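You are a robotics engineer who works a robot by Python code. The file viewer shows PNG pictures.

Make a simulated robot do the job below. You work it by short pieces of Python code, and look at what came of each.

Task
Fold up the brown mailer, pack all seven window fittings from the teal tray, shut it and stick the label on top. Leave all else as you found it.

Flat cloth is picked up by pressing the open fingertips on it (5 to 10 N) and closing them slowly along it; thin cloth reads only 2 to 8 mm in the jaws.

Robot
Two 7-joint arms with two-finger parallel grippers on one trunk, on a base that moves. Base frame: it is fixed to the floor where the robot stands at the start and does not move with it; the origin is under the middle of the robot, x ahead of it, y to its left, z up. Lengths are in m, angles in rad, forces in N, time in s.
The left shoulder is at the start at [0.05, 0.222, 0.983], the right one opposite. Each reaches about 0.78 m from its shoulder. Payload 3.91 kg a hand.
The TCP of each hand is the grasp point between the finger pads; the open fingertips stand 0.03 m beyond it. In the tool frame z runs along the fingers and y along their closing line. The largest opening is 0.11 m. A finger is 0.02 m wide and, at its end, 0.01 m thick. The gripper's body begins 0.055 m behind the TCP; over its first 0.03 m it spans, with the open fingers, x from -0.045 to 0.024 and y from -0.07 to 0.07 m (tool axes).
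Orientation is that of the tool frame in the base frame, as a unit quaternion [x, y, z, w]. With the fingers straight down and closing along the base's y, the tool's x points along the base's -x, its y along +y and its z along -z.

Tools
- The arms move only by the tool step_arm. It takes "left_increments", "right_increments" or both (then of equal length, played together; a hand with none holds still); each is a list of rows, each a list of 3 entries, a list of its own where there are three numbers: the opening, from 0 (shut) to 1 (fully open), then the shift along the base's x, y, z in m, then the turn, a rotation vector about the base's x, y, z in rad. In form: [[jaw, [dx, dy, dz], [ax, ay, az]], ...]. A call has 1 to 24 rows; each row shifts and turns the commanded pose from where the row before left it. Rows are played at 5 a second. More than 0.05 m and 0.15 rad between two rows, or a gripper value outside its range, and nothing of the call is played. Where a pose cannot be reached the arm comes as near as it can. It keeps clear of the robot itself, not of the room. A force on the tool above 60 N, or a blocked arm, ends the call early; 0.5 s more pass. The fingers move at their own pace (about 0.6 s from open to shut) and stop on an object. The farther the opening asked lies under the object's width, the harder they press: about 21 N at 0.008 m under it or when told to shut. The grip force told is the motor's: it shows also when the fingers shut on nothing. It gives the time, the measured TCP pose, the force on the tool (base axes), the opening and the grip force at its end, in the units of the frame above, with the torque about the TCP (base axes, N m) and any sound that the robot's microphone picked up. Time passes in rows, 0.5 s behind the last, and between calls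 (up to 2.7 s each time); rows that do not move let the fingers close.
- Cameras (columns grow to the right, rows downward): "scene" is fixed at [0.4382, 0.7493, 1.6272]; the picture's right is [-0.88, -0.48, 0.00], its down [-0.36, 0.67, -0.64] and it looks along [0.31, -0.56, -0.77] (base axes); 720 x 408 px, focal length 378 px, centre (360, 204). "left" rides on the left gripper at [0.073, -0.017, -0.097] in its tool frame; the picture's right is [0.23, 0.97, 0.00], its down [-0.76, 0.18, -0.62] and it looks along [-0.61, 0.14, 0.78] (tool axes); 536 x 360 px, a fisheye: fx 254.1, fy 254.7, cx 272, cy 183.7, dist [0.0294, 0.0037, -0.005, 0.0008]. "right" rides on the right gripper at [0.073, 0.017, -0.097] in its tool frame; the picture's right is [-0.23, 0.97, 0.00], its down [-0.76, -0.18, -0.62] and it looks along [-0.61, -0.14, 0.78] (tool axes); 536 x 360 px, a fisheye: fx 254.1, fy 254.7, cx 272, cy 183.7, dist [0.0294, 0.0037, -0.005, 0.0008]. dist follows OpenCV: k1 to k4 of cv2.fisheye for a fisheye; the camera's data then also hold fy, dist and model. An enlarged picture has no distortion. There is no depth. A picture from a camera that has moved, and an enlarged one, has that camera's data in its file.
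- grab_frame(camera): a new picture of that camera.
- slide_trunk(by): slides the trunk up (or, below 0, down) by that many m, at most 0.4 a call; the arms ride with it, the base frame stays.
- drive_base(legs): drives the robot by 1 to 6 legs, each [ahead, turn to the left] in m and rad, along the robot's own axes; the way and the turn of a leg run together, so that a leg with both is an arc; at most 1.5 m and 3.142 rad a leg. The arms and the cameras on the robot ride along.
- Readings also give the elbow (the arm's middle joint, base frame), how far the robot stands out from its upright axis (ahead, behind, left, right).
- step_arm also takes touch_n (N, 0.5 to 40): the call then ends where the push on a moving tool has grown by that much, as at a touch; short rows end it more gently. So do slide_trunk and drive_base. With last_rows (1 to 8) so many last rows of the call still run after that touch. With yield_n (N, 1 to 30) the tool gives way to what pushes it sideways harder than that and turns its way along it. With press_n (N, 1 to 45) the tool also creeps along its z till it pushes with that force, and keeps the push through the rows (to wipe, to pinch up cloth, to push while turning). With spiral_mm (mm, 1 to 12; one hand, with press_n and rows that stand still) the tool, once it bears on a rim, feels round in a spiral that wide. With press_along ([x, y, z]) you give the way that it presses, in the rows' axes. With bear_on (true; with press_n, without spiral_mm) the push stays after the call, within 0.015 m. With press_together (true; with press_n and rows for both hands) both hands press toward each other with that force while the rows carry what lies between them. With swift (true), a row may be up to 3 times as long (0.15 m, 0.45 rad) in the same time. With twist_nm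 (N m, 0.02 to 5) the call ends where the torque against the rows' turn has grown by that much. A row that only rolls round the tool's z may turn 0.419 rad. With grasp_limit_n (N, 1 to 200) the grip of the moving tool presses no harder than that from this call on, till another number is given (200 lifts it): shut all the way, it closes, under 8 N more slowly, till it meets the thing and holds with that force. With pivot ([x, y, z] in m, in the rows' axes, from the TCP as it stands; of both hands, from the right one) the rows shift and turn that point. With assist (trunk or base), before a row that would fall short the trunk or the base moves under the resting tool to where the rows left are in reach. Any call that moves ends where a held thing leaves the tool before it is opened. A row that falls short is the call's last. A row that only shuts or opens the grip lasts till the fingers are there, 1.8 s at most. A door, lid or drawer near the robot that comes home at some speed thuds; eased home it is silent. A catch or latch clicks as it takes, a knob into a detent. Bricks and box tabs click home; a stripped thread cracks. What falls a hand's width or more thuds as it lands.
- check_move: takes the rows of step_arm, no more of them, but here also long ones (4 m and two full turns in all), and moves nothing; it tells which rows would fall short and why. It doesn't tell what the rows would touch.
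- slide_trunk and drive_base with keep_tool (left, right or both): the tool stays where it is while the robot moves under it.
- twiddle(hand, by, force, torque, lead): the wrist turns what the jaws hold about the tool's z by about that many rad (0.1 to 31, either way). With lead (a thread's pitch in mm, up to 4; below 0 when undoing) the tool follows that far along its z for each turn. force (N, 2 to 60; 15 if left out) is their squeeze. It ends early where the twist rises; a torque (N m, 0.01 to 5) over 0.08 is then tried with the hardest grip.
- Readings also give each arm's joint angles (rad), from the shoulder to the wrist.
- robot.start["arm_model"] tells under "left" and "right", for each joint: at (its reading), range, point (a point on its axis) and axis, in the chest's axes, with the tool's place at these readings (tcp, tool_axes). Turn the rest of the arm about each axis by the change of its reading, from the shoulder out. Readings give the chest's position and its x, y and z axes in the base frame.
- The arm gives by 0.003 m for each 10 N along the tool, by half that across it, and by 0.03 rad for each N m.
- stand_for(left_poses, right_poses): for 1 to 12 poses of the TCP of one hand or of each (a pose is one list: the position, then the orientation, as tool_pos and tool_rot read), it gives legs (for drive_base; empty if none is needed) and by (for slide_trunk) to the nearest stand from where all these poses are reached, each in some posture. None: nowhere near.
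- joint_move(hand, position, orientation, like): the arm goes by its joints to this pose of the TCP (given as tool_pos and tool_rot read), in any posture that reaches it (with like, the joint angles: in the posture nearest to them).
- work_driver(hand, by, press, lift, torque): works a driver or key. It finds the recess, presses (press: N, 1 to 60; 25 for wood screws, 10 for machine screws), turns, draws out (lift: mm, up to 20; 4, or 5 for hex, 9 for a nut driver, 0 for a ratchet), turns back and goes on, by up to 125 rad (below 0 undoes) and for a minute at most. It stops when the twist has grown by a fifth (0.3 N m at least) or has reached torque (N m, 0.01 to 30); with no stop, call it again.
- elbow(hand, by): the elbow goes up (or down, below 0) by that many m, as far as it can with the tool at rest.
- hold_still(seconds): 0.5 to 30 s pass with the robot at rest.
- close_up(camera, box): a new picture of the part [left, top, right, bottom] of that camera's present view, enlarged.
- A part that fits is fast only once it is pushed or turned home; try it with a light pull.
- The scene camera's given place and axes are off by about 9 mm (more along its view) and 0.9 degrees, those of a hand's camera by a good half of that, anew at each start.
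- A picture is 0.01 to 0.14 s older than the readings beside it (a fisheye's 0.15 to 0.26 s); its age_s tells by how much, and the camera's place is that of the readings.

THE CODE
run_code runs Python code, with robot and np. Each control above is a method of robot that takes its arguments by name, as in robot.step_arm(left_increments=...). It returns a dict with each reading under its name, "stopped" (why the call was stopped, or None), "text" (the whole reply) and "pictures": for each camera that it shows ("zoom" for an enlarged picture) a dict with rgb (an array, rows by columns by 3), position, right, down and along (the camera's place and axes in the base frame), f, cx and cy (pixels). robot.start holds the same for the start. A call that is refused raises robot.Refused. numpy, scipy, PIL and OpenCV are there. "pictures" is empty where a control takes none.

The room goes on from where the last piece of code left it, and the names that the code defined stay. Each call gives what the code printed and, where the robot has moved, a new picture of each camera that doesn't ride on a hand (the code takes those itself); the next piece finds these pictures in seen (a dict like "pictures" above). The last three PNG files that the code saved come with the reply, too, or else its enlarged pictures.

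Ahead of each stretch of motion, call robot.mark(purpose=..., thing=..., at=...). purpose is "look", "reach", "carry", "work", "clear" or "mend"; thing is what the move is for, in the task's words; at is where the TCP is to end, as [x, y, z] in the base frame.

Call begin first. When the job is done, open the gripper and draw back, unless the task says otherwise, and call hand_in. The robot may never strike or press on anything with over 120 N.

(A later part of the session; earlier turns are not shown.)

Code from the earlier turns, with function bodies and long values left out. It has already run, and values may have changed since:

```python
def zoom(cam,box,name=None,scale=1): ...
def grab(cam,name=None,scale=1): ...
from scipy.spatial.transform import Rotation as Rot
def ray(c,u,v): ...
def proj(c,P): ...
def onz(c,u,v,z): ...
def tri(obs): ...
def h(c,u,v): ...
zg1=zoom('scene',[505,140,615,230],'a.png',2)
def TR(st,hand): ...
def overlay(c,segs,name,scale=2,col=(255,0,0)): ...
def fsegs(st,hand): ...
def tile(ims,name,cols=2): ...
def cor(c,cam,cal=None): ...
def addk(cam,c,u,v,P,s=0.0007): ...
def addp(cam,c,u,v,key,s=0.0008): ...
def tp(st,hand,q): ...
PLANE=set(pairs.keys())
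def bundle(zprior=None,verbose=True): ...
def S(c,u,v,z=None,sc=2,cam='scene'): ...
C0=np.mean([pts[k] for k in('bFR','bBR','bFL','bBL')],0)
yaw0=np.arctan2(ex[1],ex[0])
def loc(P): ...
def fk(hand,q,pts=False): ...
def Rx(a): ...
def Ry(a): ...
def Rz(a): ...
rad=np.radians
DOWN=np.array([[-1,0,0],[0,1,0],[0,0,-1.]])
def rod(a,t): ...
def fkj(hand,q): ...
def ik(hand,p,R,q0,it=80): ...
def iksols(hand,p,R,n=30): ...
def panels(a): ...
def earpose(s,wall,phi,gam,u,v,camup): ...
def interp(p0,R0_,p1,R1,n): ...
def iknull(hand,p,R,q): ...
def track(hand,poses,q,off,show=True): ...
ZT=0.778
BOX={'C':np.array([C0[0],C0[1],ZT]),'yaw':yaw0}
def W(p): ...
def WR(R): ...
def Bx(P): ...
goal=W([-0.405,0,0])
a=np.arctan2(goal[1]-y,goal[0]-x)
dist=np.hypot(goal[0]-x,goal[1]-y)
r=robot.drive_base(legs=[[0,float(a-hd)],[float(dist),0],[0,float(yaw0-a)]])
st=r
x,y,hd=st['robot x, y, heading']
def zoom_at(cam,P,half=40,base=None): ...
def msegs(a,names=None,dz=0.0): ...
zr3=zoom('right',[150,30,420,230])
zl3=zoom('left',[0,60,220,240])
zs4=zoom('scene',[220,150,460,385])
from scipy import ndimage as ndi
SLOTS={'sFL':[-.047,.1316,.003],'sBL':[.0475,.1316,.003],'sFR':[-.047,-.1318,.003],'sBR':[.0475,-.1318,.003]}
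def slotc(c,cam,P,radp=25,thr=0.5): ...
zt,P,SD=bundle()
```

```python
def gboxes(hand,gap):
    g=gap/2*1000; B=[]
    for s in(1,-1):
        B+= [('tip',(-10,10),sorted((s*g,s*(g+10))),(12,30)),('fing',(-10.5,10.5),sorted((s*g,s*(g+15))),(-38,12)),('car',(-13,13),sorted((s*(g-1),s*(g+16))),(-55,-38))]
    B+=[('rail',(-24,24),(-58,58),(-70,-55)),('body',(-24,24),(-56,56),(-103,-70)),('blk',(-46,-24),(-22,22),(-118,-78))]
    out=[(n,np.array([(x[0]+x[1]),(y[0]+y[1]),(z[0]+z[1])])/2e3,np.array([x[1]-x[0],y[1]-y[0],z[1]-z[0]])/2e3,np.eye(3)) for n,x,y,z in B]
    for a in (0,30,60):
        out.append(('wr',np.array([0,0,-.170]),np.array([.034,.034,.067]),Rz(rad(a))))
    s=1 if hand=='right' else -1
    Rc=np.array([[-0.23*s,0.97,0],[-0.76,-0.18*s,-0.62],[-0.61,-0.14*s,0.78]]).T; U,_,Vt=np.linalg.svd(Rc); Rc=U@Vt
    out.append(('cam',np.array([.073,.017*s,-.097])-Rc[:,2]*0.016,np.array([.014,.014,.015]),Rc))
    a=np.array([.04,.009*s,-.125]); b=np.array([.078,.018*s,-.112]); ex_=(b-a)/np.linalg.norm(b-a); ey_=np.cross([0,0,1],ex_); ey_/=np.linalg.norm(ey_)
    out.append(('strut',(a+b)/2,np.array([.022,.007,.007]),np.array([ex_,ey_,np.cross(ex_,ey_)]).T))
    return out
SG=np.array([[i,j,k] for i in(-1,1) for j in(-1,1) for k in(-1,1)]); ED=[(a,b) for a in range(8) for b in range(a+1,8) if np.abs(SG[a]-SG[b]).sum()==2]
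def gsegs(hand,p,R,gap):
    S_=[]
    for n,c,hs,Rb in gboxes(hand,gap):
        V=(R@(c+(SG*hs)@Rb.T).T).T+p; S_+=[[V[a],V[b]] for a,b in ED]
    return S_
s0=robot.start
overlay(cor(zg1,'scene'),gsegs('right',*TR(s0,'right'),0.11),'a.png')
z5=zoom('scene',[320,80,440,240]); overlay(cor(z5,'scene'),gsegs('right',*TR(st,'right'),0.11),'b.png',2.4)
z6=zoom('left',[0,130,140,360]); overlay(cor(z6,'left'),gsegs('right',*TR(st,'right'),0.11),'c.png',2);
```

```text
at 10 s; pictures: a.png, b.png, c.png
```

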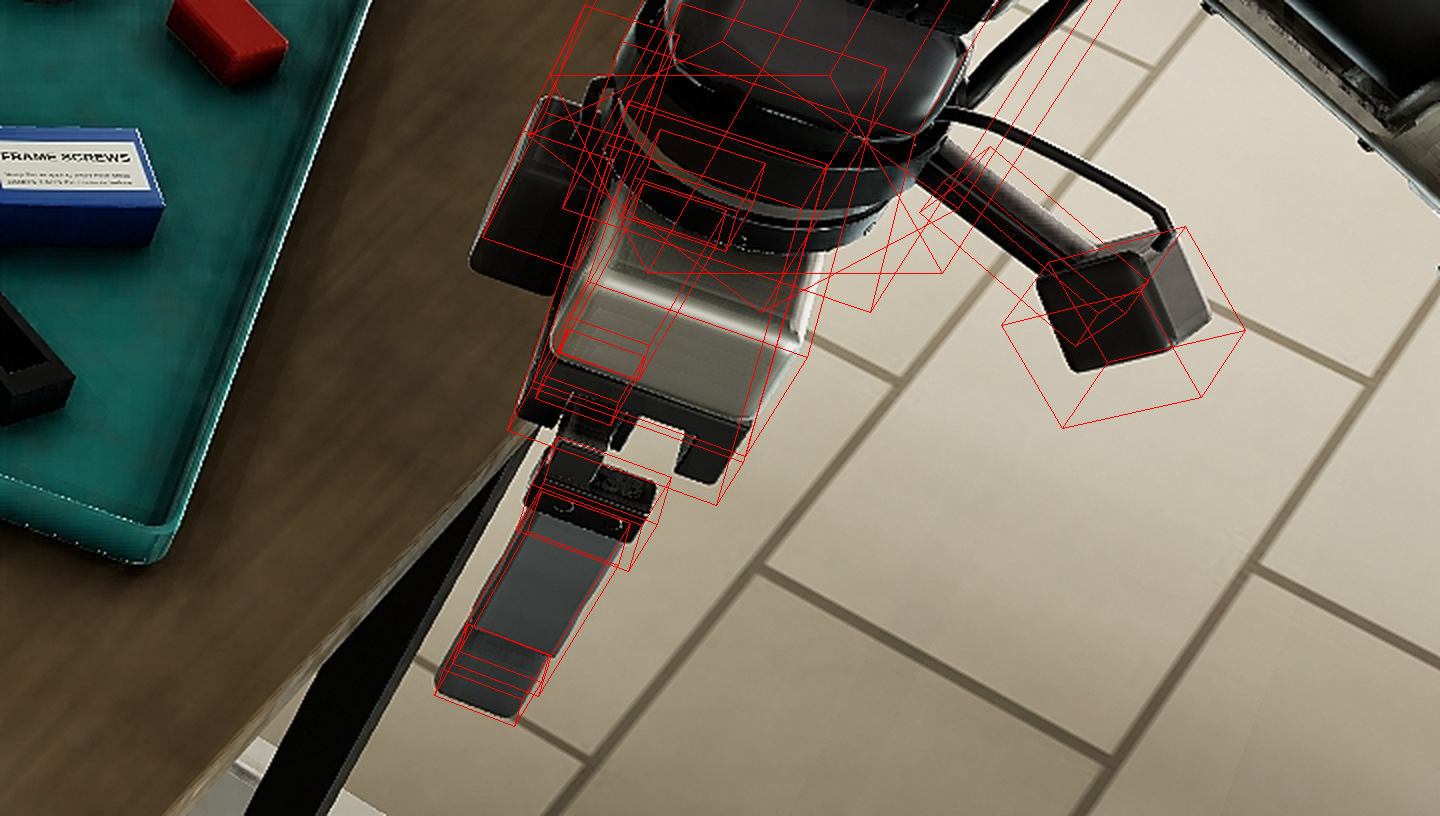

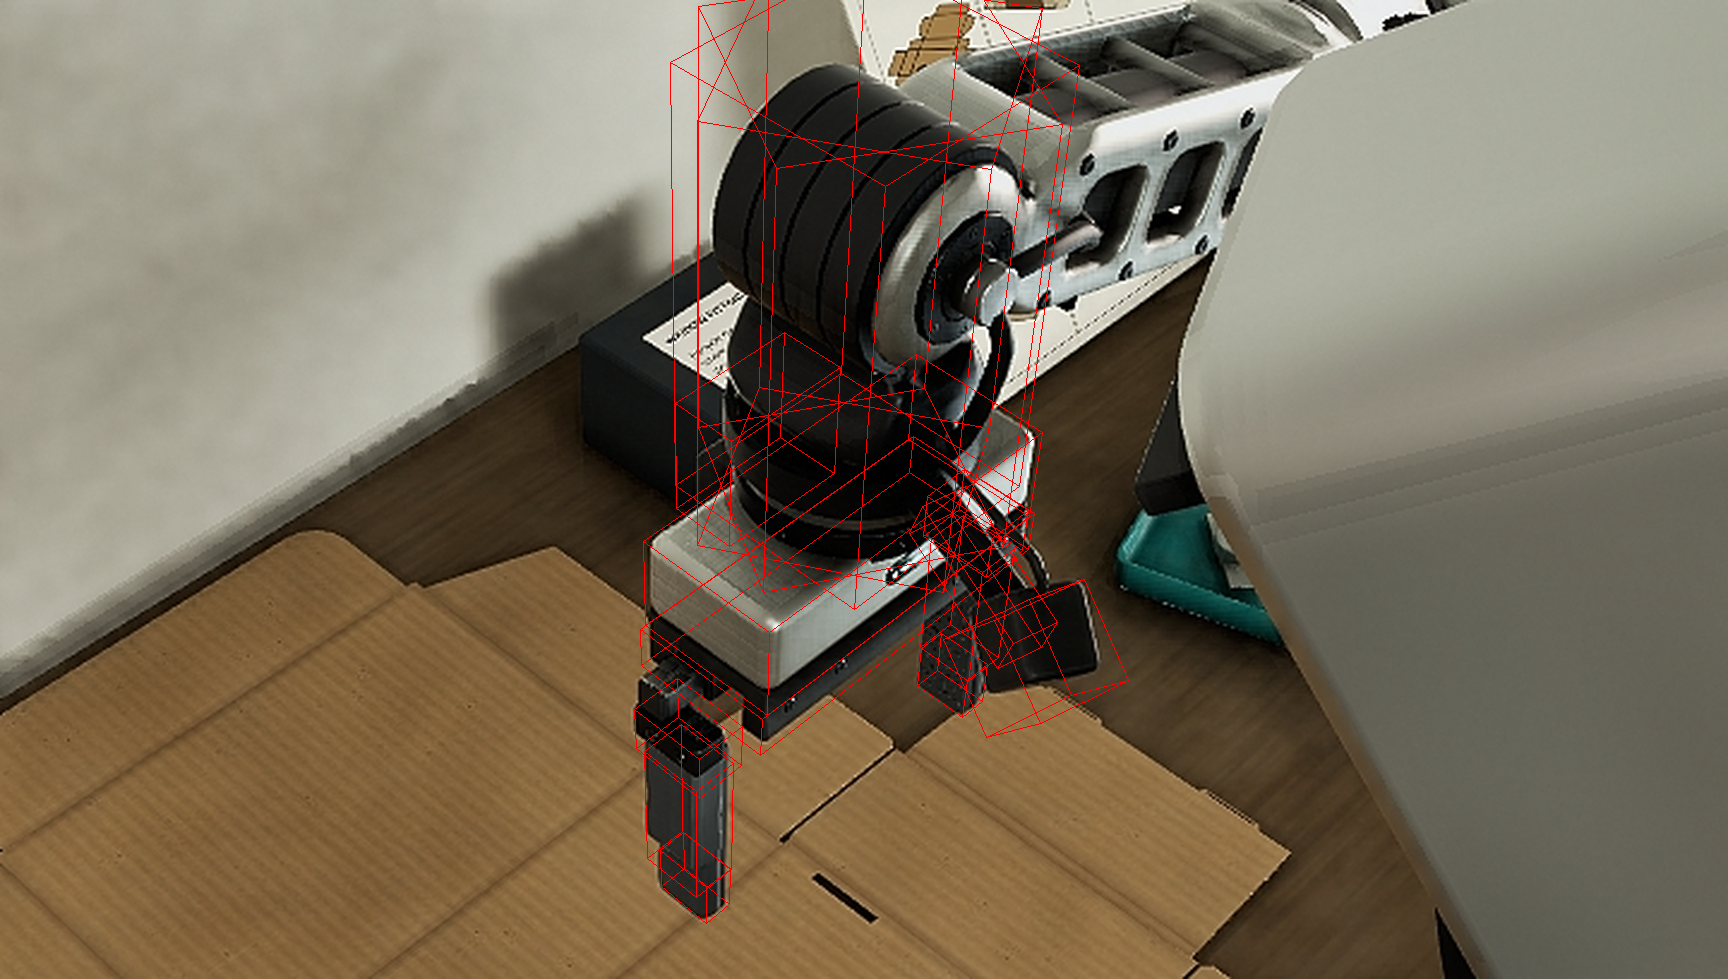

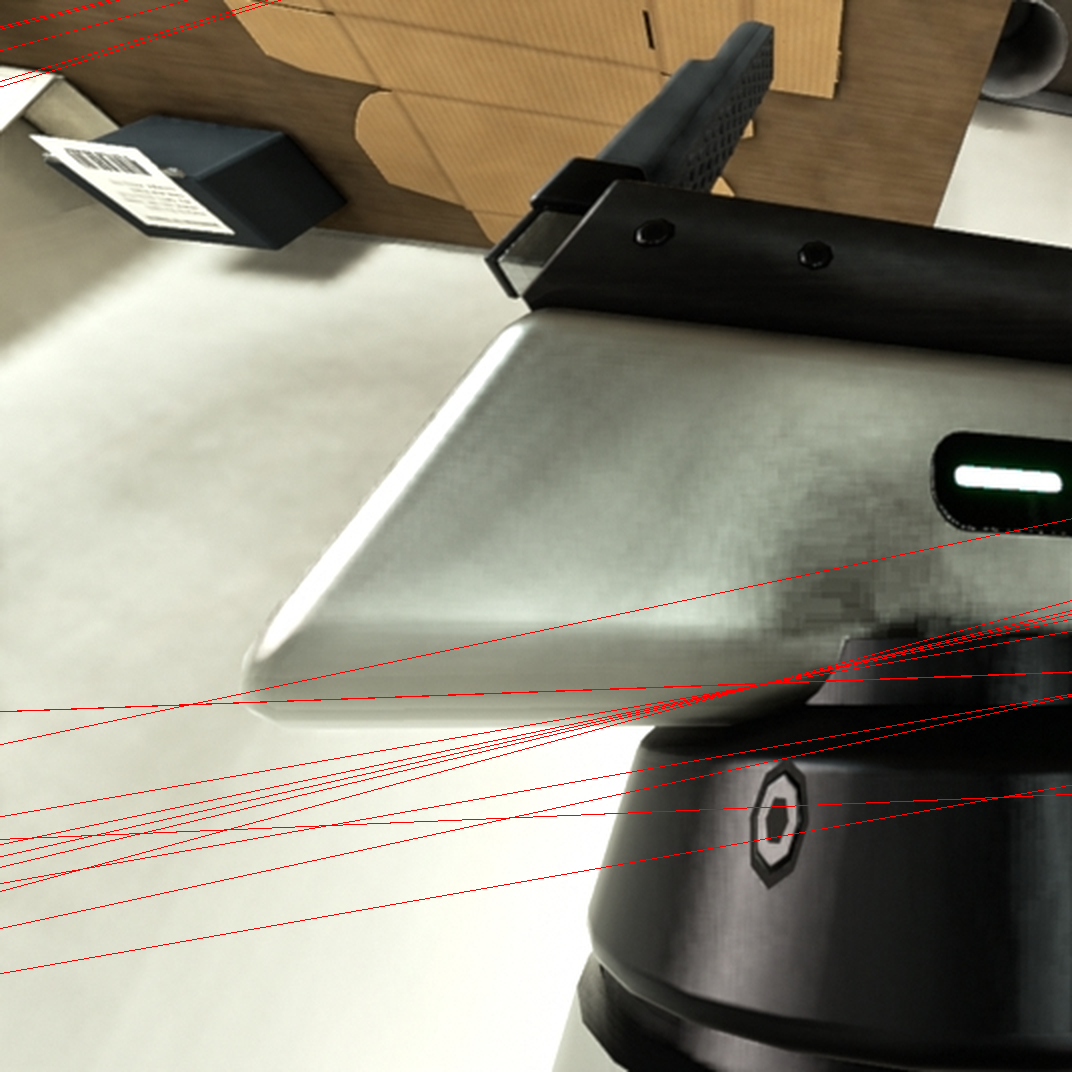

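```python
_gb=gboxes
def gboxes(hand,gap):
    out=[]
    for n,c,hs,R in _gb(hand,gap):
        if n=='blk': c=np.array([-.035,0,-.088]); hs=np.array([.011,.022,.021])
        if n=='wr': hs=np.array([.029,.029,.062]); c=np.array([0,0,-.165])
        out.append((n,c,hs,R))
    return out
def sdf(hand,p,R,gap,Q,skip=()):
    q=(Q-p)@R; best=(9,None,None)
    for n,c,hs,Rb in gboxes(hand,gap):
        if n in skip: continue
        d=np.abs((q-c)@Rb)-hs; dd=np.linalg.norm(np.maximum(d,0),axis=1)+np.minimum(d.max(1),0); i=dd.argmin()
        if dd[i]<best[0]: best=(dd[i],n,i)
    return best
def gpts(hand,p,R,gap):
    G=np.array([[i,j,k] for i in(-1,-.5,0,.5,1) for j in(-1,-.5,0,.5,1) for k in(-1,-.5,0,.5,1) if max(abs(i),abs(j),abs(k))==1])
    P=[];N=[]
    for n,c,hs,Rb in gboxes(hand,gap): P.append((c+(G*hs)@Rb.T)@R.T+p); N+=[n]*len(G)
    return np.vstack(P),N
def ppts(poly,step=0.004):
    c=poly.mean(0); out=[]
    for i in range(len(poly)):
        a,b=poly[i],poly[(i+1)%len(poly)]; n=int(np.linalg.norm(b-a)/step)+2; m=int(max(np.linalg.norm(a-c),np.linalg.norm(b-c))/(2*step))+2
        E=a+(b-a)*np.linspace(0,1,n)[:,None]
        out.append((E[None]+(c-E)[None]*np.linspace(0,1,m)[:,None,None]).reshape(-1,3))
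    return np.vstack(out)
def clear(hand,p,R,gap,ang,lim=0.012,skip=()):
    o=[]
    for n,poly in panels(ang).items():
        if n in skip: continue
        d,part,_=sdf(hand,p,R,gap,ppts(poly))
        if d-0.0015<lim: o.append(f'{n}:{part}:{(d-0.0015)*1000:.0f}')
    G,N=gpts(hand,p,R,gap); i=G[:,2].argmin()
    if G[i,2]<lim: o.append(f'table:{N[i]}:{G[i,2]*1000:.0f}')
    return o
def hh_clear(L,Rr):
    G,N=gpts('left',*L); d,n,i=sdf('right',*Rr,G); return f'{d*1000:.0f}mm L{N[i]}-R{n}'
JAW={'left':1.0,'right':1.0}
def cur(hand):
    p,R=TR(st,hand); return Bx(p),Rz(-BOX['yaw'])@R
def seg(a,b,v=0.035,w=0.12,n=None):
    p0,R0_,j0=a; p1,R1_,j1=b
    n=n or max(1,int(np.ceil(max(np.linalg.norm(p1-p0)/v,np.linalg.norm(Rot.from_matrix(R1_@R0_.T).as_rotvec())/w)-1e-6)))
    return [(p,R,j0+(j1-j0)*(k+1)/n) for k,(p,R) in enumerate(interp(p0,R0_,p1,R1_,n))]
def here(hand): return cur(hand)+(JAW[hand],)
def path(hand,wps,v=0.035,w=0.12,start=None):
    a=start or here(hand); out=[]
    for b in wps:
        o=b[3] if len(b)>3 else {}; b=(np.array(b[0],float),b[1],b[2]); out+=seg(a,b,**{**dict(v=v,w=w),**o}); a=b
    return out
def rows_of(hand,poses,start=None):
    p0,R0_=(start or cur(hand))[:2]; rows=[]; Y=Rz(BOX['yaw'])
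    for p,R,j in poses:
        rows.append([float(np.clip(j,0,1)),[float(x) for x in Y@(p-p0)],[float(x) for x in Y@Rot.from_matrix(R@R0_.T).as_rotvec()]]); p0,R0_=p,R
    return rows
def brief(r=None):
    r=r or st; Y=Rz(-BOX['yaw'])
    print('t',r['time_s'],'stopped:',r['stopped'],'| base',np.round(Bx(list(r['robot x, y, heading'][:2])+[ZT])[:2]*1000),'chest z',r['chest position'][2])
    for hd in('left','right'):
        p,R=TR(r,hd); print(' ',hd,np.round(Bx(p)*1000,1),'z',np.round((Y@R)[:,2],3),'y',np.round((Y@R)[:,1],3),'F',np.round(Y@np.array(r[hd+'_ft_force']),1),'T',np.round(Y@np.array(r[hd+'_wrist_torque']),2),'gap',r[hd+'_finger_gap'],r[hd+'_grasp_force'])
    known=('time_s','left_','right_','trunk travel','robot x','stands out','chest')
    for l in r['text'].split('\n'):
        if l.strip() and (not l.startswith(known) or 'mean' in l): print('   >',l)
def run(left=None,right=None,check=False,quiet=False,startL=None,startR=None,**kw):
    global st
    n=max(len(left or []),len(right or [])); a={}
    for hd,ps,s_ in(('left',left,startL),('right',right,startR)):
        if ps: ps=list(ps)+[ps[-1]]*(n-len(ps)); a[hd]=rows_of(hd,ps,s_)
    for i in range(0,n,24):
        args={hd+'_increments':a[hd][i:i+24] for hd in a}
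        if check:
            print(robot.check_move(**args)['text']); return
        st=robot.step_arm(**args,**kw)
        for hd in a: JAW[hd]=args[hd+'_increments'][-1][0]
        if st['stopped']: break
    if not quiet: brief()
    return st
def mark(purpose,thing,p): robot.mark(purpose=purpose,thing=thing,at=[float(x) for x in W(p)])
def chest_off(): return st['chest position'],np.array(st['chest axes']).T
def to_chest(p,R):
    c,A=chest_off(); return A.T@(W(p)-np.array(c)),A.T@WR(R)
ZT=0.7755; BOX['C']=np.array([C0[0],C0[1],ZT])+Rz(yaw0)@np.array([.003,.0003,0])
pL=np.array([-.125,.09,.10]); RL=Rz(np.pi/2)@DOWN
run(left=path('left',[(pL,RL,1)]),right=path('right',[([.05,-.055,.05],DOWN,1)]),check=True)
q,e,Pp=iknull('left',*to_chest(pL,RL),[1.6,.54,2.0,2.24,1.8,-1.2,-.2]); print(q,e,Pp[3])
```

```text
left hand would fall short: row 13, 14 (row 13: joint 2, 7 at its end (1 is at the shoulder); short by 0.015 m and 0.07 rad; another posture of the arm reaches the last pose; with assist the robot looks for a place from which the rows are in reach)
[ 2.9371  0.3552  2.5356  2.4833  2.8323 -0.1977  1.6007] 0.28806087386999574 [0.122  0.3363 0.2661]
at 10 s; pictures: scene
```

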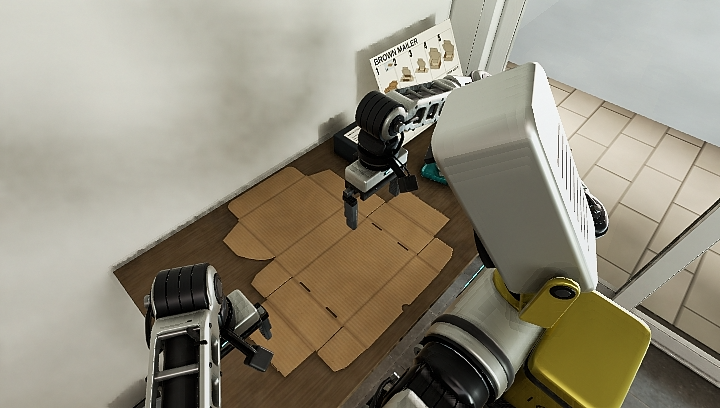

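```python
sols=iksols('left',*to_chest(pL,RL),60)
for q,el in sorted(sols,key=lambda s:s[0][0]): print(np.round(q,2),np.round(el,2))
```

```text
[ 1.09  0.52 -1.19  2.37 -1.79  1.95  0.16] [ 0.29  0.36 -0.12]
[ 1.09  0.53 -1.2   2.37 -1.78  1.94  0.16] [ 0.29  0.36 -0.12]
[ 1.1   0.53 -1.2   2.37 -1.78  1.94  0.16] [ 0.29  0.36 -0.12]
[ 1.18  0.55 -1.27  2.37  1.39 -1.86 -2.96] [ 0.3   0.36 -0.1 ]
[ 1.37  0.58 -1.45  2.37  1.46 -1.7  -2.94] [ 0.3   0.37 -0.05]
[ 1.39  0.59 -1.47  2.37  1.47 -1.68 -2.94] [ 0.31  0.37 -0.04]
[ 1.49  0.59 -1.56  2.37 -1.64  1.59  0.21] [ 0.31  0.37 -0.02]
[ 1.56  0.59 -1.62  2.37 -1.62  1.54  0.21] [ 0.31  0.37 -0.  ]
[ 1.59  0.59 -1.65  2.37  1.53 -1.51 -2.93] [0.31 0.37 0.  ]
[ 1.61  0.59 -1.67  2.37  1.54 -1.49 -2.92] [0.31 0.37 0.01]
[ 1.7   0.58 -1.76  2.37 -1.58  1.41  0.22] [0.31 0.37 0.03]
[ 1.8   0.56 -1.85  2.37  1.6  -1.33 -2.92] [0.31 0.36 0.05]
[ 2.07  0.46 -2.09  2.37 -1.44  1.06  0.2 ] [0.3  0.34 0.12]
[ 2.15  0.41 -2.17  2.37  1.75 -0.97 -2.96] [0.29 0.32 0.14]
[ 2.36  0.25 -2.35  2.37 -1.24  0.72  0.09] [0.27 0.28 0.2 ]
[ 2.37  0.24 -2.36  2.37 -1.23  0.71  0.09] [0.26 0.28 0.2 ]
[ 2.4   0.21 -2.38  2.37 -1.2   0.67  0.06] [0.26 0.27 0.21]
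[ 2.55  0.02 -2.51  2.37  2.23 -0.45  2.97] [0.23 0.22 0.24]
[ 2.55  0.02 -2.51  2.37 -0.9   0.45 -0.18] [0.23 0.22 0.24]
[ 2.56  0.01 -2.52  2.37  2.26 -0.44  2.95] [0.23 0.21 0.24]
[ 2.56  0.01 -2.52  2.37  2.26 -0.43  2.94] [0.23 0.21 0.24]
[ 2.56  0.   -2.52  2.37  2.27 -0.43  2.94] [0.23 0.21 0.24]
[ 2.58 -0.02 -2.53  2.37  2.31 -0.41  2.9 ] [0.22 0.21 0.24]
[ 2.58 -0.03 -2.54  2.37  2.34 -0.4   2.88] [0.22 0.2  0.24]
at 10 s; pictures: none, as the robot has not moved
```

```python
qn=np.array([1.6,.59,-1.65,2.37,-1.62,1.52,.21]); q0=np.array(st['left_joint angles'])
c,A=chest_off()
for t in np.linspace(0,1,11):
    T,Rt,Pp,_=fkj('left',q0+(qn-q0)*t); p=Bx(c+A@T); R=Rz(-BOX['yaw'])@A@Rt
    print(round(t,1),np.round(p,3),np.round(R[:,2],2),hh_clear((p,R,.11),(np.array([.05,-.055,.033]),DOWN,.11)),np.round(Bx(c+A@Pp[3]),2))
mark('reach','brown mailer',[.05,-.055,.045])
run(right=path('right',[([.05,-.055,.047],DOWN,1)]))
zr4=zoom('right',[60,0,500,260]); overlay(cor(zr4,'right'),msegs({},dz=.0015),'a.png',2.4);
```

```text
0.0 [-0.088  0.361  0.273] [-0. -0. -1.] 328mm Lfing-Rwr [-0.34  0.5   0.43]
0.1 [-0.012  0.385  0.257] [ 0.41  0.01 -0.91] 332mm Lfing-Rwr [-0.34  0.52  0.39]
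0.2 [0.054 0.384 0.269] [ 0.74 -0.02 -0.67] 328mm Lfing-Rwr [-0.34  0.52  0.34]
0.3 [0.097 0.346 0.302] [ 0.93 -0.15 -0.33] 294mm Lfing-Rwr [-0.32  0.53  0.31]
0.4 [0.105 0.272 0.341] [ 0.92 -0.4   0.  ] 230mm Lfing-Rwr [-0.29  0.52  0.28]
0.5 [0.068 0.175 0.367] [ 0.68 -0.7   0.23] 147mm Ltip-Rwr [-0.26  0.51  0.25]
0.6 [-0.007  0.083  0.359] [ 0.27 -0.93  0.23] 80mm Ltip-Rwr [-0.22  0.49  0.24]
0.7 [-0.095  0.024  0.308] [-0.17 -0.99 -0.02] 96mm Lfing-Rcam [-0.18  0.47  0.24]
0.8 [-0.158  0.012  0.225] [-0.42 -0.8  -0.44] 74mm Lfing-Rcam [-0.14  0.44  0.26]
0.9 [-0.166  0.043  0.144] [-0.35 -0.42 -0.84] 84mm Lcar-Rcam [-0.11  0.41  0.28]
1.0 [-0.121  0.091  0.104] [ 0.02  0.01 -1.  ] 68mm Lcam-Rcam [-0.08  0.38  0.31]
t 12.4 stopped: None | base [-393.    6.] chest z 1.084
  left [-88.2 359.9 274.3] z [ 0.  0. -1.] y [0.006 1.    0.   ] F [ 0.7  0.5 -0.3] T [-0.   -0.02  0.  ] gap 0.1101 0.1
  right [ 50.5 -54.   43.7] z [-0.004 -0.001 -1.   ] y [-0.002  1.    -0.001] F [ 0.3 -0.1 -0.2] T [-0.01  0.02 -0.01] gap 0.1098 0.0
   > right joints allow a turn about the tool's z of: [4.887, -1.047]
at 12 s; pictures: scene, a.png
```

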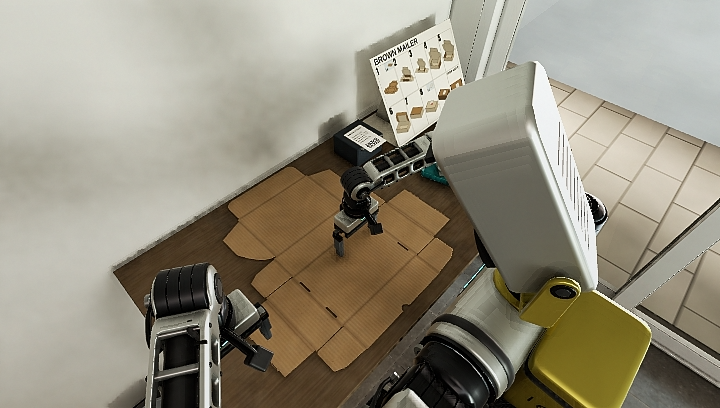

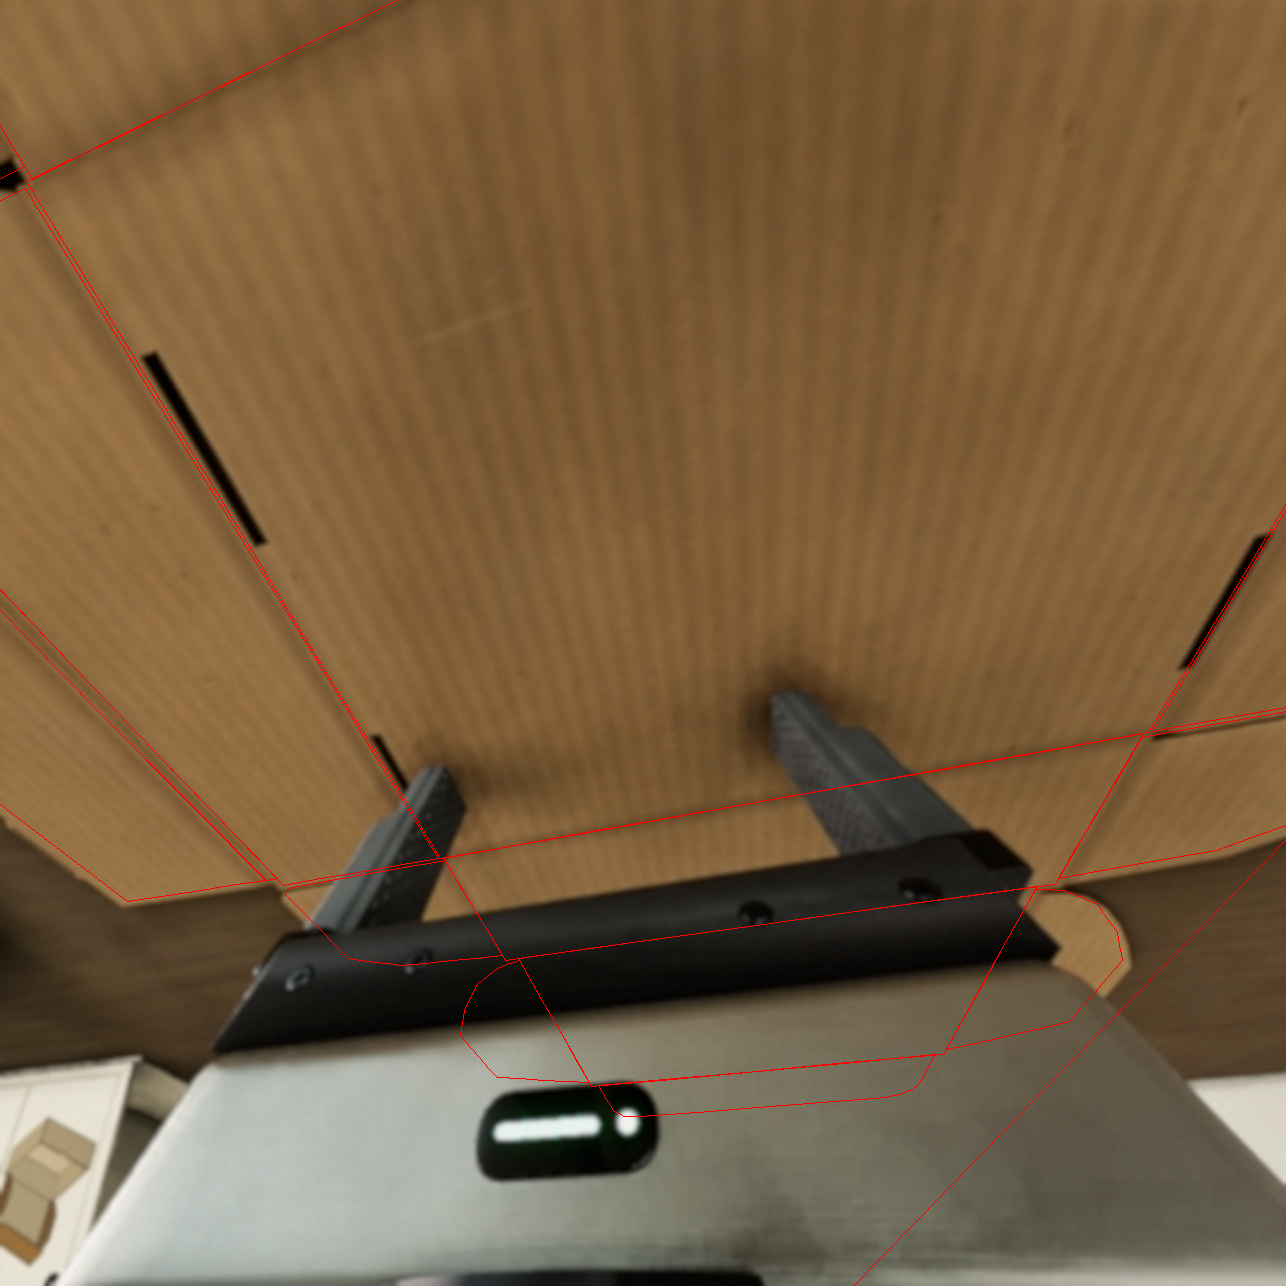

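```python
def quat(R): return [float(x) for x in Rot.from_matrix(WR(R)).as_quat()]
def jmove(hand,p,R,like=None):
    global st
    kw=dict(hand=hand,position=[float(x) for x in W(p)],orientation=quat(R))
    if like is not None: kw['like']=[float(x) for x in like]
    st=robot.joint_move(**kw); brief(); print(st[hand+'_joint angles'])
RF=Ry(-rad(2.5))@Rz(np.pi/2)@DOWN
mark('reach','brown mailer front wall',[-.119,.09,.07])
try:
    jmove('left',[-.119,.09,.07],RF,qn)
except robot.Refused as e: print('refused',e)
```

```text
t 17.8 stopped: None | base [-393.    6.] chest z 1.0852
  left [-119.7   89.7   70.6] z [ 0.044  0.004 -0.999] y [-0.999 -0.004 -0.044] F [ 0.2 -0.9  0.6] T [-0.02  0.01  0.01] gap 0.1101 0.1
  right [ 50.9 -54.3  44. ] z [-0.004 -0.001 -1.   ] y [-0.002  1.    -0.001] F [ 0.6 -0.2  0.2] T [-0.01  0.02 -0.03] gap 0.1098 0.1
[1.499, 0.583, -1.712, 2.358, -1.784, 1.497, 0.229]
at 18 s; pictures: scene
```

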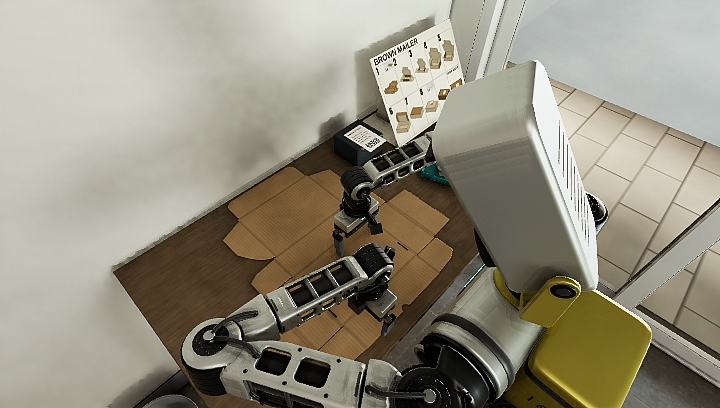

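```python
mark('work','brown mailer floor (hold down)',[.05,-.055,.033])
p,R=cur('right')
run(right=path('right',[(p+[0,0,-.016],R,1)],v=0.004),touch_n=3)
zT=st['right_tool_pos'][2]-0.03; print('board top',zT)
p,R=cur('right')
run(right=[(p,R,1)]*4,press_n=18,bear_on=True)
zl4=zoom('left',[60,0,500,260]); overlay(cor(zl4,'left'),msegs({},dz=.0015),'a.png',2.4);
```

```text
t 19.1 stopped: stopped in row 4 (right hand): the force on the tool changed by as much as was asked; the commanded pose now lies on the row's line, as far along as the tool got | base [-393.    6.] chest z 1.0852
  left [-119.8   89.8   70.6] z [ 0.042  0.003 -0.999] y [-0.999 -0.004 -0.042] F [-0.6 -0.3 -0.4] T [ 0.    0.   -0.01] gap 0.1101 0.0
  right [ 50.6 -54.5  37.5] z [-0.004 -0.001 -1.   ] y [-0.002  1.    -0.001] F [-1.   0.2  0.7] T [ 0.02 -0.    0.02] gap 0.1098 0.1
   > right joints allow a turn about the tool's z of: [4.887, -1.047]
   > stopped in row 4 (right hand): the force on the tool changed by as much as was asked; the commanded pose now lies on the row's line, as far along as the tool got
board top 0.7829999999999999
t 20.0 stopped: None | base [-393.    6.] chest z 1.0839
  left [-122.    89.5   69.8] z [ 0.044  0.002 -0.999] y [-0.999 -0.006 -0.044] F [0.  0.  0.3] T [-0.01  0.02  0.04] gap 0.1101 0.1
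  right [ 50.5 -54.5  37.4] z [ 0.    -0.002 -1.   ] y [-0.     1.    -0.002] F [-2.5 -4.1 18. ] T [-0.1   0.1   0.02] gap 0.1098 0.2
   > left_mean force: [0.04, 0.16, 0.01]
   > right_mean force: [-3.1, -1.56, 14.34]
   > right joints allow a turn about the tool's z of: [4.887, -1.047]
at 20 s; pictures: scene, a.png
```

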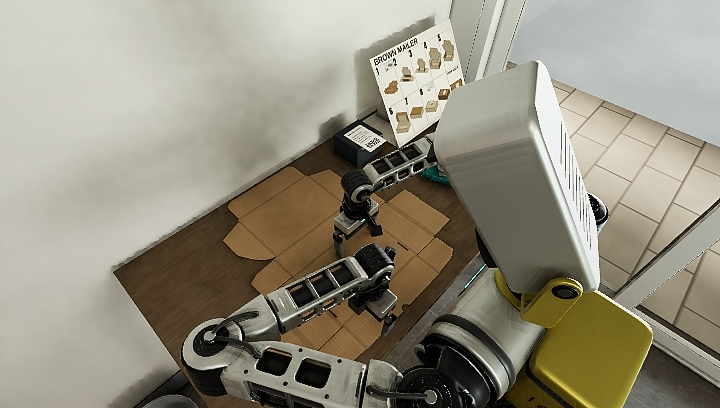

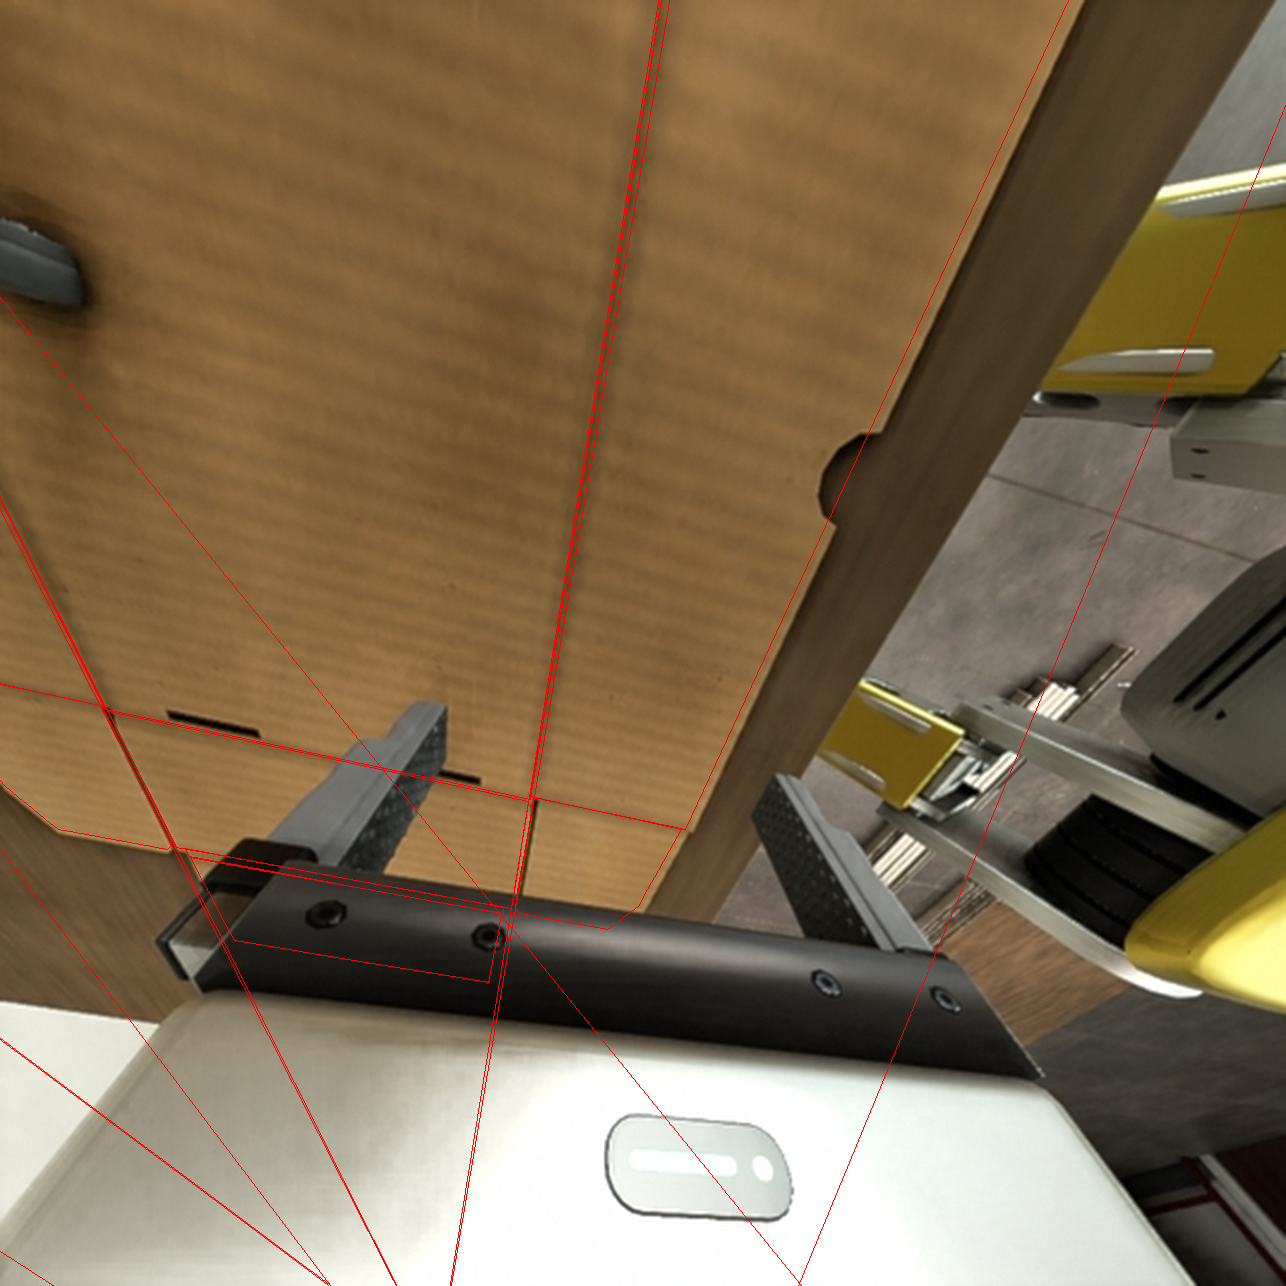

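```python
for k,c,cam in (('sFR',zr4,'right'),('sBL',zr4,'right'),('sBL',zl4,'left')):
    b=slotc(c,cam,W(SLOTS[k])); print(k,cam,np.round(b,1)); addp(cam,c,b[1],b[2],k,0.0004)
addp('left',zl4,836/2.4,526/2.4,'nl',0.0006); addp('left',zl4,882/2.4,433/2.4,'nr',0.0006); addp('left',zl4,535/2.4,800/2.4,'baseFL',0.0008)
zt,P,SD=bundle(zprior=0.7825)
for k in P: print(k,np.round(Bx(P[k])*1000,1),SD[k])
```

```text
sFR right [  9.5  84.4 185.8 510. ]
sBL right [  8.7 511.  250.  298. ]
sBL left [  1.6  88.8 302.  122. ]
{'scene': array([ 0.0096, -0.009 ,  0.0052,  0.0121,  0.004 , -0.0199]), 'left': array([-0.0033,  0.0003, -0.0047, -0.0006, -0.0054,  0.0029]), 'right': array([-0.0023,  0.005 , -0.0025,  0.0038, -0.0023, -0.0005])} zt 0.7817617270847309 0.0004343650815314465 cost 28.33221792937634
res mm [0.8 1.1 0.6 0.2 0.9 0.6 0.5 0.2 0.5 0.6 1.6 0.8 2.4 1.2 0.6 2.2 0.9 0.7 0.4 0.4 0.5 0.4 0.6 0.5 1.1 0.5 0.4 0.3 0.4 1.  0.5 0.6 0.3 0.4 0.2 0.8 0.1
 0.1 1.  0.1 0.6 0.3 0.4 0.4 0.3 0.6 0.7 0.3 0.2 0.2]
Lear1 [-150.3  219.9    5.6] [0.001  0.001  0.0011]
Lear2 [-162.3  195.2    5.1] [0.001 0.001 0.001]
Lwall_b [ 83.  300.4   4.6] [0.0013 0.0011 0.0011]
Lwall_f [-83.8 299.5   5.3] [0.0011 0.0011 0.0011]
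Rear_front [-151.  -220.9    5.3] [0.0009 0.0008 0.0011]
Rear_in [ -98.2 -221.2    5.1] [0.001  0.0009 0.0011]
Rwall_front [ -84.8 -300.3    4.7] [0.001  0.0009 0.0011]
baseFL [-92.8 135.3   5.5] [0.0007 0.0008 0.0009]
nl [-169.     9.9    5.5] [0.0006 0.0006 0.0009]
nr [-169.4  -12.3    5.9] [0.0006 0.0006 0.0009]
sBL [ 46.  132.2   6.5] [0.0005 0.0004 0.0006]
sBR [  45.6 -130.6    7.6] [0.0006 0.0009 0.0011]
sFL [-49.2 132.4   6.6] [0.0005 0.0005 0.0009]
sFR [ -49.3 -130.7    7.7] [0.0005 0.0007 0.001 ]
at 20 s; pictures: none, as the robot has not moved
```

```python
BOX['C']=BOX['C']+Rz(yaw0)@np.array([-.0018,.0005,0]); ZT=0.780; BOX['C'][2]=ZT
def tool(hand,q): p,R=cur(hand); return p+R@np.array(q)
def pose_for(tip,R,q): return np.array(tip,float)-R@np.array(q)
PADP=np.array([0,.055,.03]); PADM=np.array([0,-.055,.03])
mark('reach','brown mailer front wall edge',pose_for([-.167,.09,0],RF,PADP))
run(left=path('left',[(pose_for([-.172,.09,.008],RF,PADP),RF,1)],v=0.02),quiet=True)
p,R=cur('left')
run(left=path('left',[(p+[0,0,-.012],R,1)],v=0.003),touch_n=2.5)
print(tool('left',PADP),tool('left',PADM))
zl5=zoom('left',[300,90,480,230],'a.png',2)
```

```text
t 22.7 stopped: stopped in row 4 (left hand): the force on the tool changed by as much as was asked; the commanded pose now lies on the row's line, as far along as the tool got | base [-391.    6.] chest z 1.0838
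  left [-115.6   90.6   33.4] z [ 0.041  0.004 -0.999] y [-0.999  0.006 -0.041] F [ 0.6  0.6 -0.6] T [ 0.01 -0.01 -0.02] gap 0.1101 0.2
  right [ 52.3 -55.   32.9] z [ 0.    -0.002 -1.   ] y [-0.     1.    -0.002] F [-2.9 -3.2 18.8] T [-0.1   0.1   0.03] gap 0.1098 0.0
   > left joints allow a turn about the tool's z of: [3.316, -2.967]
   > stopped in row 4 (left hand): the force on the tool changed by as much as was asked; the commanded pose now lies on the row's line, as far along as the tool got
[-0.1693  0.0911  0.0012] [-0.0594  0.0905  0.0057]
at 23 s; pictures: scene, a.png
```

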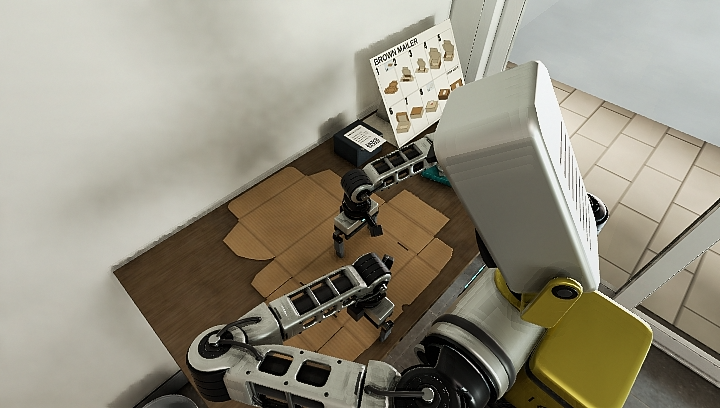

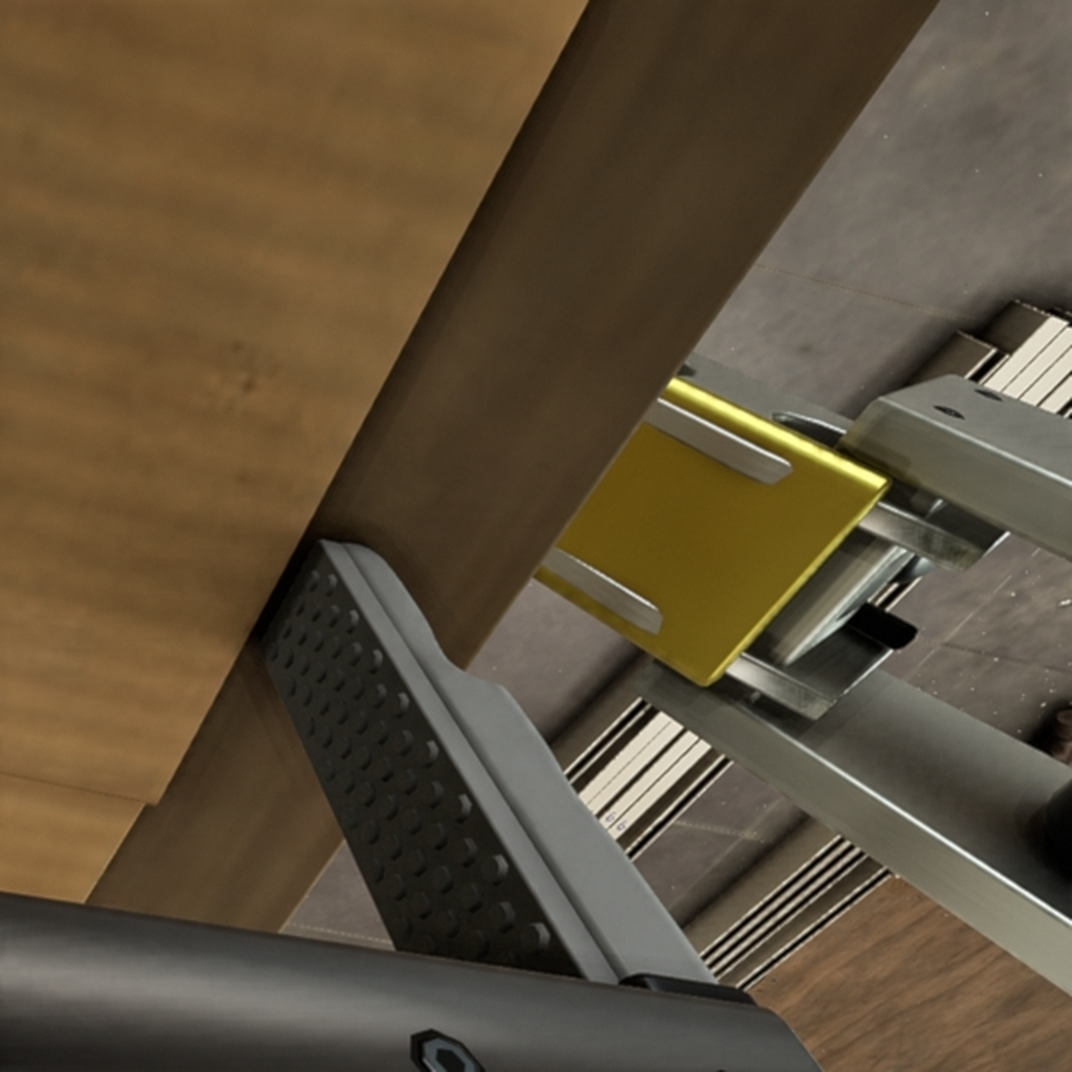

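```python
CMD={hd:TR(st,hd) for hd in('left','right')}
def cmd(hand): p,R=CMD[hand]; return Bx(p),Rz(-BOX['yaw'])@R
def here(hand): return cmd(hand)+(JAW[hand],)
def sync(*hands):
    for hd in hands or('left','right'): CMD[hd]=TR(st,hd)
def run(left=None,right=None,check=False,quiet=False,**kw):
    global st
    n=max(len(left or []),len(right or [])); a={}; PS={}
    for hd,ps in(('left',left),('right',right)):
        if ps: ps=list(ps)+[ps[-1]]*(n-len(ps)); PS[hd]=ps; a[hd]=rows_of(hd,ps,cmd(hd))
    if check:
        k=int(np.ceil(n/24))
        if k>1:
            for hd in a: idx=list(range(n-1,-1,-k))[::-1]; a[hd]=rows_of(hd,[PS[hd][i] for i in idx],cmd(hd))
        print('check:',robot.check_move(**{hd+'_increments':a[hd] for hd in a})['text']); return
    k=int(np.ceil(n/24)); cuts=[round(i*n/k) for i in range(k+1)]
    for i0,i1 in zip(cuts[:-1],cuts[1:]):
        args={hd+'_increments':a[hd][i0:i1] for hd in a}
        st=robot.step_arm(**args,**kw)
        for hd in a:
            JAW[hd]=args[hd+'_increments'][-1][0]; p,R,_=PS[hd][i1-1]; CMD[hd]=(W(p),WR(R))
            if st['stopped'] or 'press_n' in kw or 'yield_n' in kw: sync(hd)
        if st['stopped']: break
    if not quiet: brief()
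    return st
def jmove(hand,p,R,like=None):
    global st
    kw=dict(hand=hand,position=[float(x) for x in W(p)],orientation=quat(R))
    if like is not None: kw['like']=[float(x) for x in like]
    st=robot.joint_move(**kw); CMD[hand]=(W(p),WR(R)); brief(); print(st[hand+'_joint angles'])
mark('work','brown mailer front wall',pose_for([-.166,.09,0],RF,PADP))
p,R=cmd('left')
run(left=path('left',[(p+[.007,0,-0.0001],R,1)],v=0.001),touch_n=3.5)
print(tool('left',PADP),tool('left',PADM))
zl5=zoom('left',[300,90,480,230],'a.png',2)
```

```text
t 24.6 stopped: stopped in row 7 (left hand): the force on the tool changed by as much as was asked; the commanded pose now lies on the row's line, as far along as the tool got | base [-391.    6.] chest z 1.0839
  left [-112.5   91.2   32.5] z [ 0.04   0.002 -0.999] y [-0.999  0.007 -0.04 ] F [-1.6  0.5  0.6] T [ 0.03  0.07 -0.01] gap 0.1101 0.0
  right [ 52.5 -54.9  32.9] z [ 0.004  0.001 -1.   ] y [-0.002  1.     0.001] F [-2.3 -3.  18.1] T [-0.13  0.13  0.03] gap 0.1097 0.1
   > left joints allow a turn about the tool's z of: [3.316, -2.967]
   > stopped in row 7 (left hand): the force on the tool changed by as much as was asked; the commanded pose now lies on the row's line, as far along as the tool got
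[-0.1662  0.0916  0.0003] [-0.0563  0.0908  0.0047]
at 25 s; pictures: scene, a.png
```

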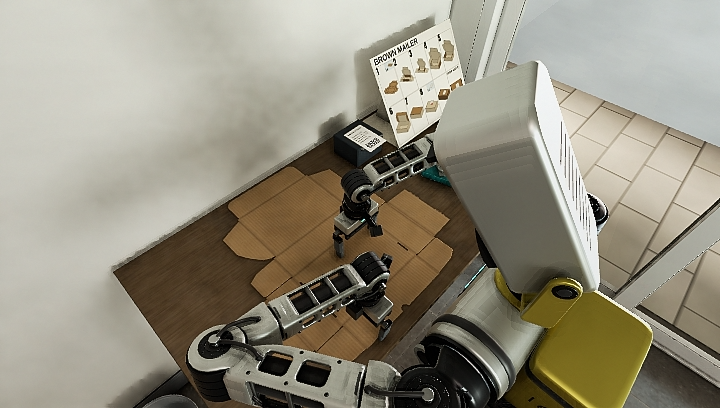

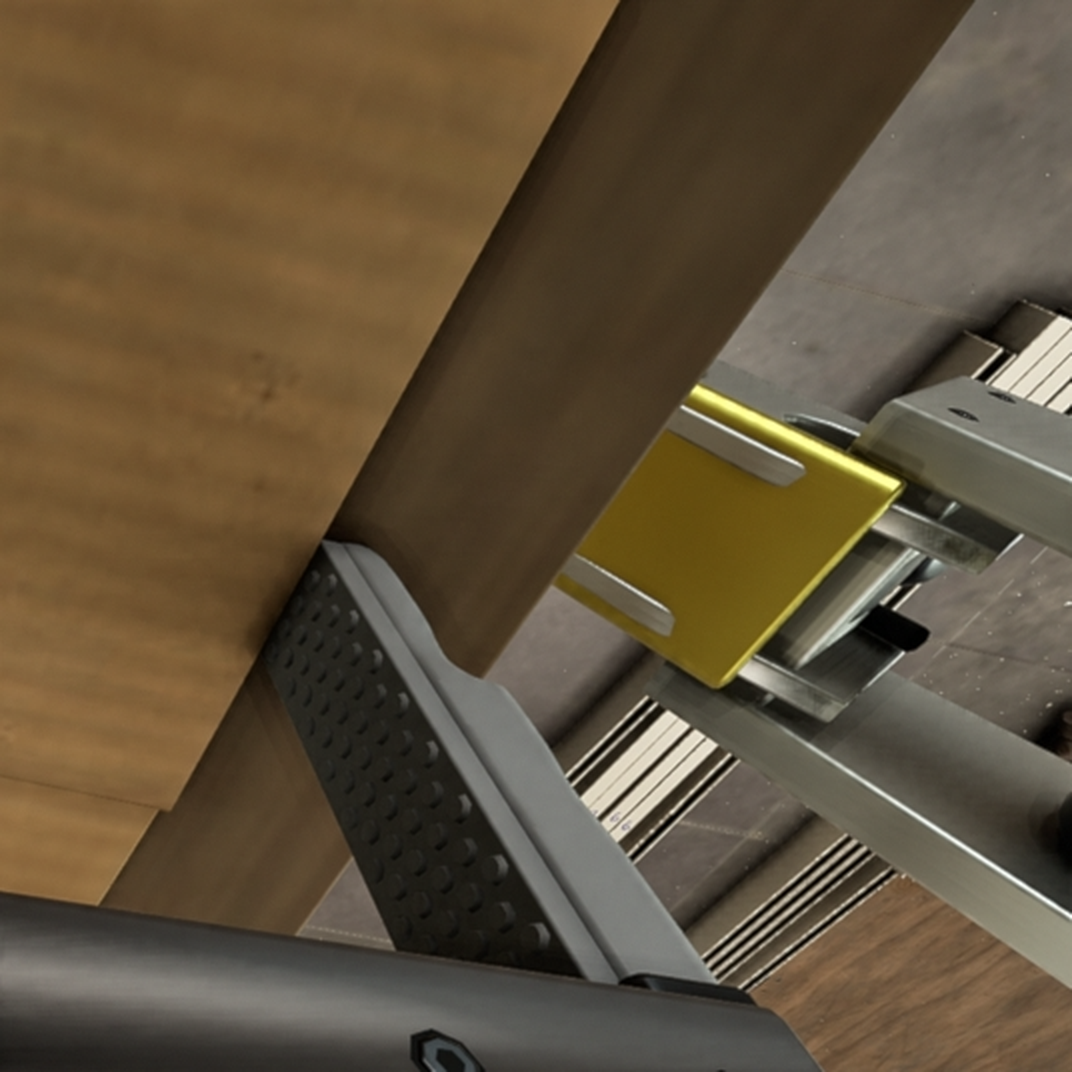

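```python
HF=np.array([-.0905,.0916,.0015])
def farc(th,r): return HF+np.array([-r*np.cos(rad(th)),0,r*np.sin(rad(th))])
ps=[(pose_for([-.1635,.0916,.0003],RF,PADP),RF,1)]*2
for th in (2,5,9,14,19,25): ps.append((pose_for(farc(th,.0727),RF,PADP),RF,1))
mark('work','brown mailer front wall',ps[-1][0])
run(left=ps)
tp_=tool('left',PADP); d=tp_-HF; print(tp_,np.hypot(d[0],d[2]),np.degrees(np.arctan2(d[2],-d[0])))
zl5=zoom('left',[240,60,500,250],'a.png',2); zoom('scene',[300,230,470,385],'b.png',2);
```

```text
t 26.5 stopped: None | base [-391.    6.] chest z 1.0838
  left [-101.7   89.5   65.2] z [ 0.048  0.001 -0.999] y [-0.999 -0.003 -0.048] F [ 0.7 -0.1  0.8] T [-0.    0.01  0.03] gap 0.1101 0.1
  right [ 53.2 -54.6  33. ] z [ 0.006  0.001 -1.   ] y [0.002 1.    0.001] F [-2.2 -3.3 17.7] T [-0.1   0.12 -0.1 ] gap 0.1097 0.0
   > left joints allow a turn about the tool's z of: [3.142, -2.967]
[-0.1552  0.0894  0.0326] 0.07174582192661733 25.664573418898108
at 27 s; pictures: scene, a.png, b.png
```

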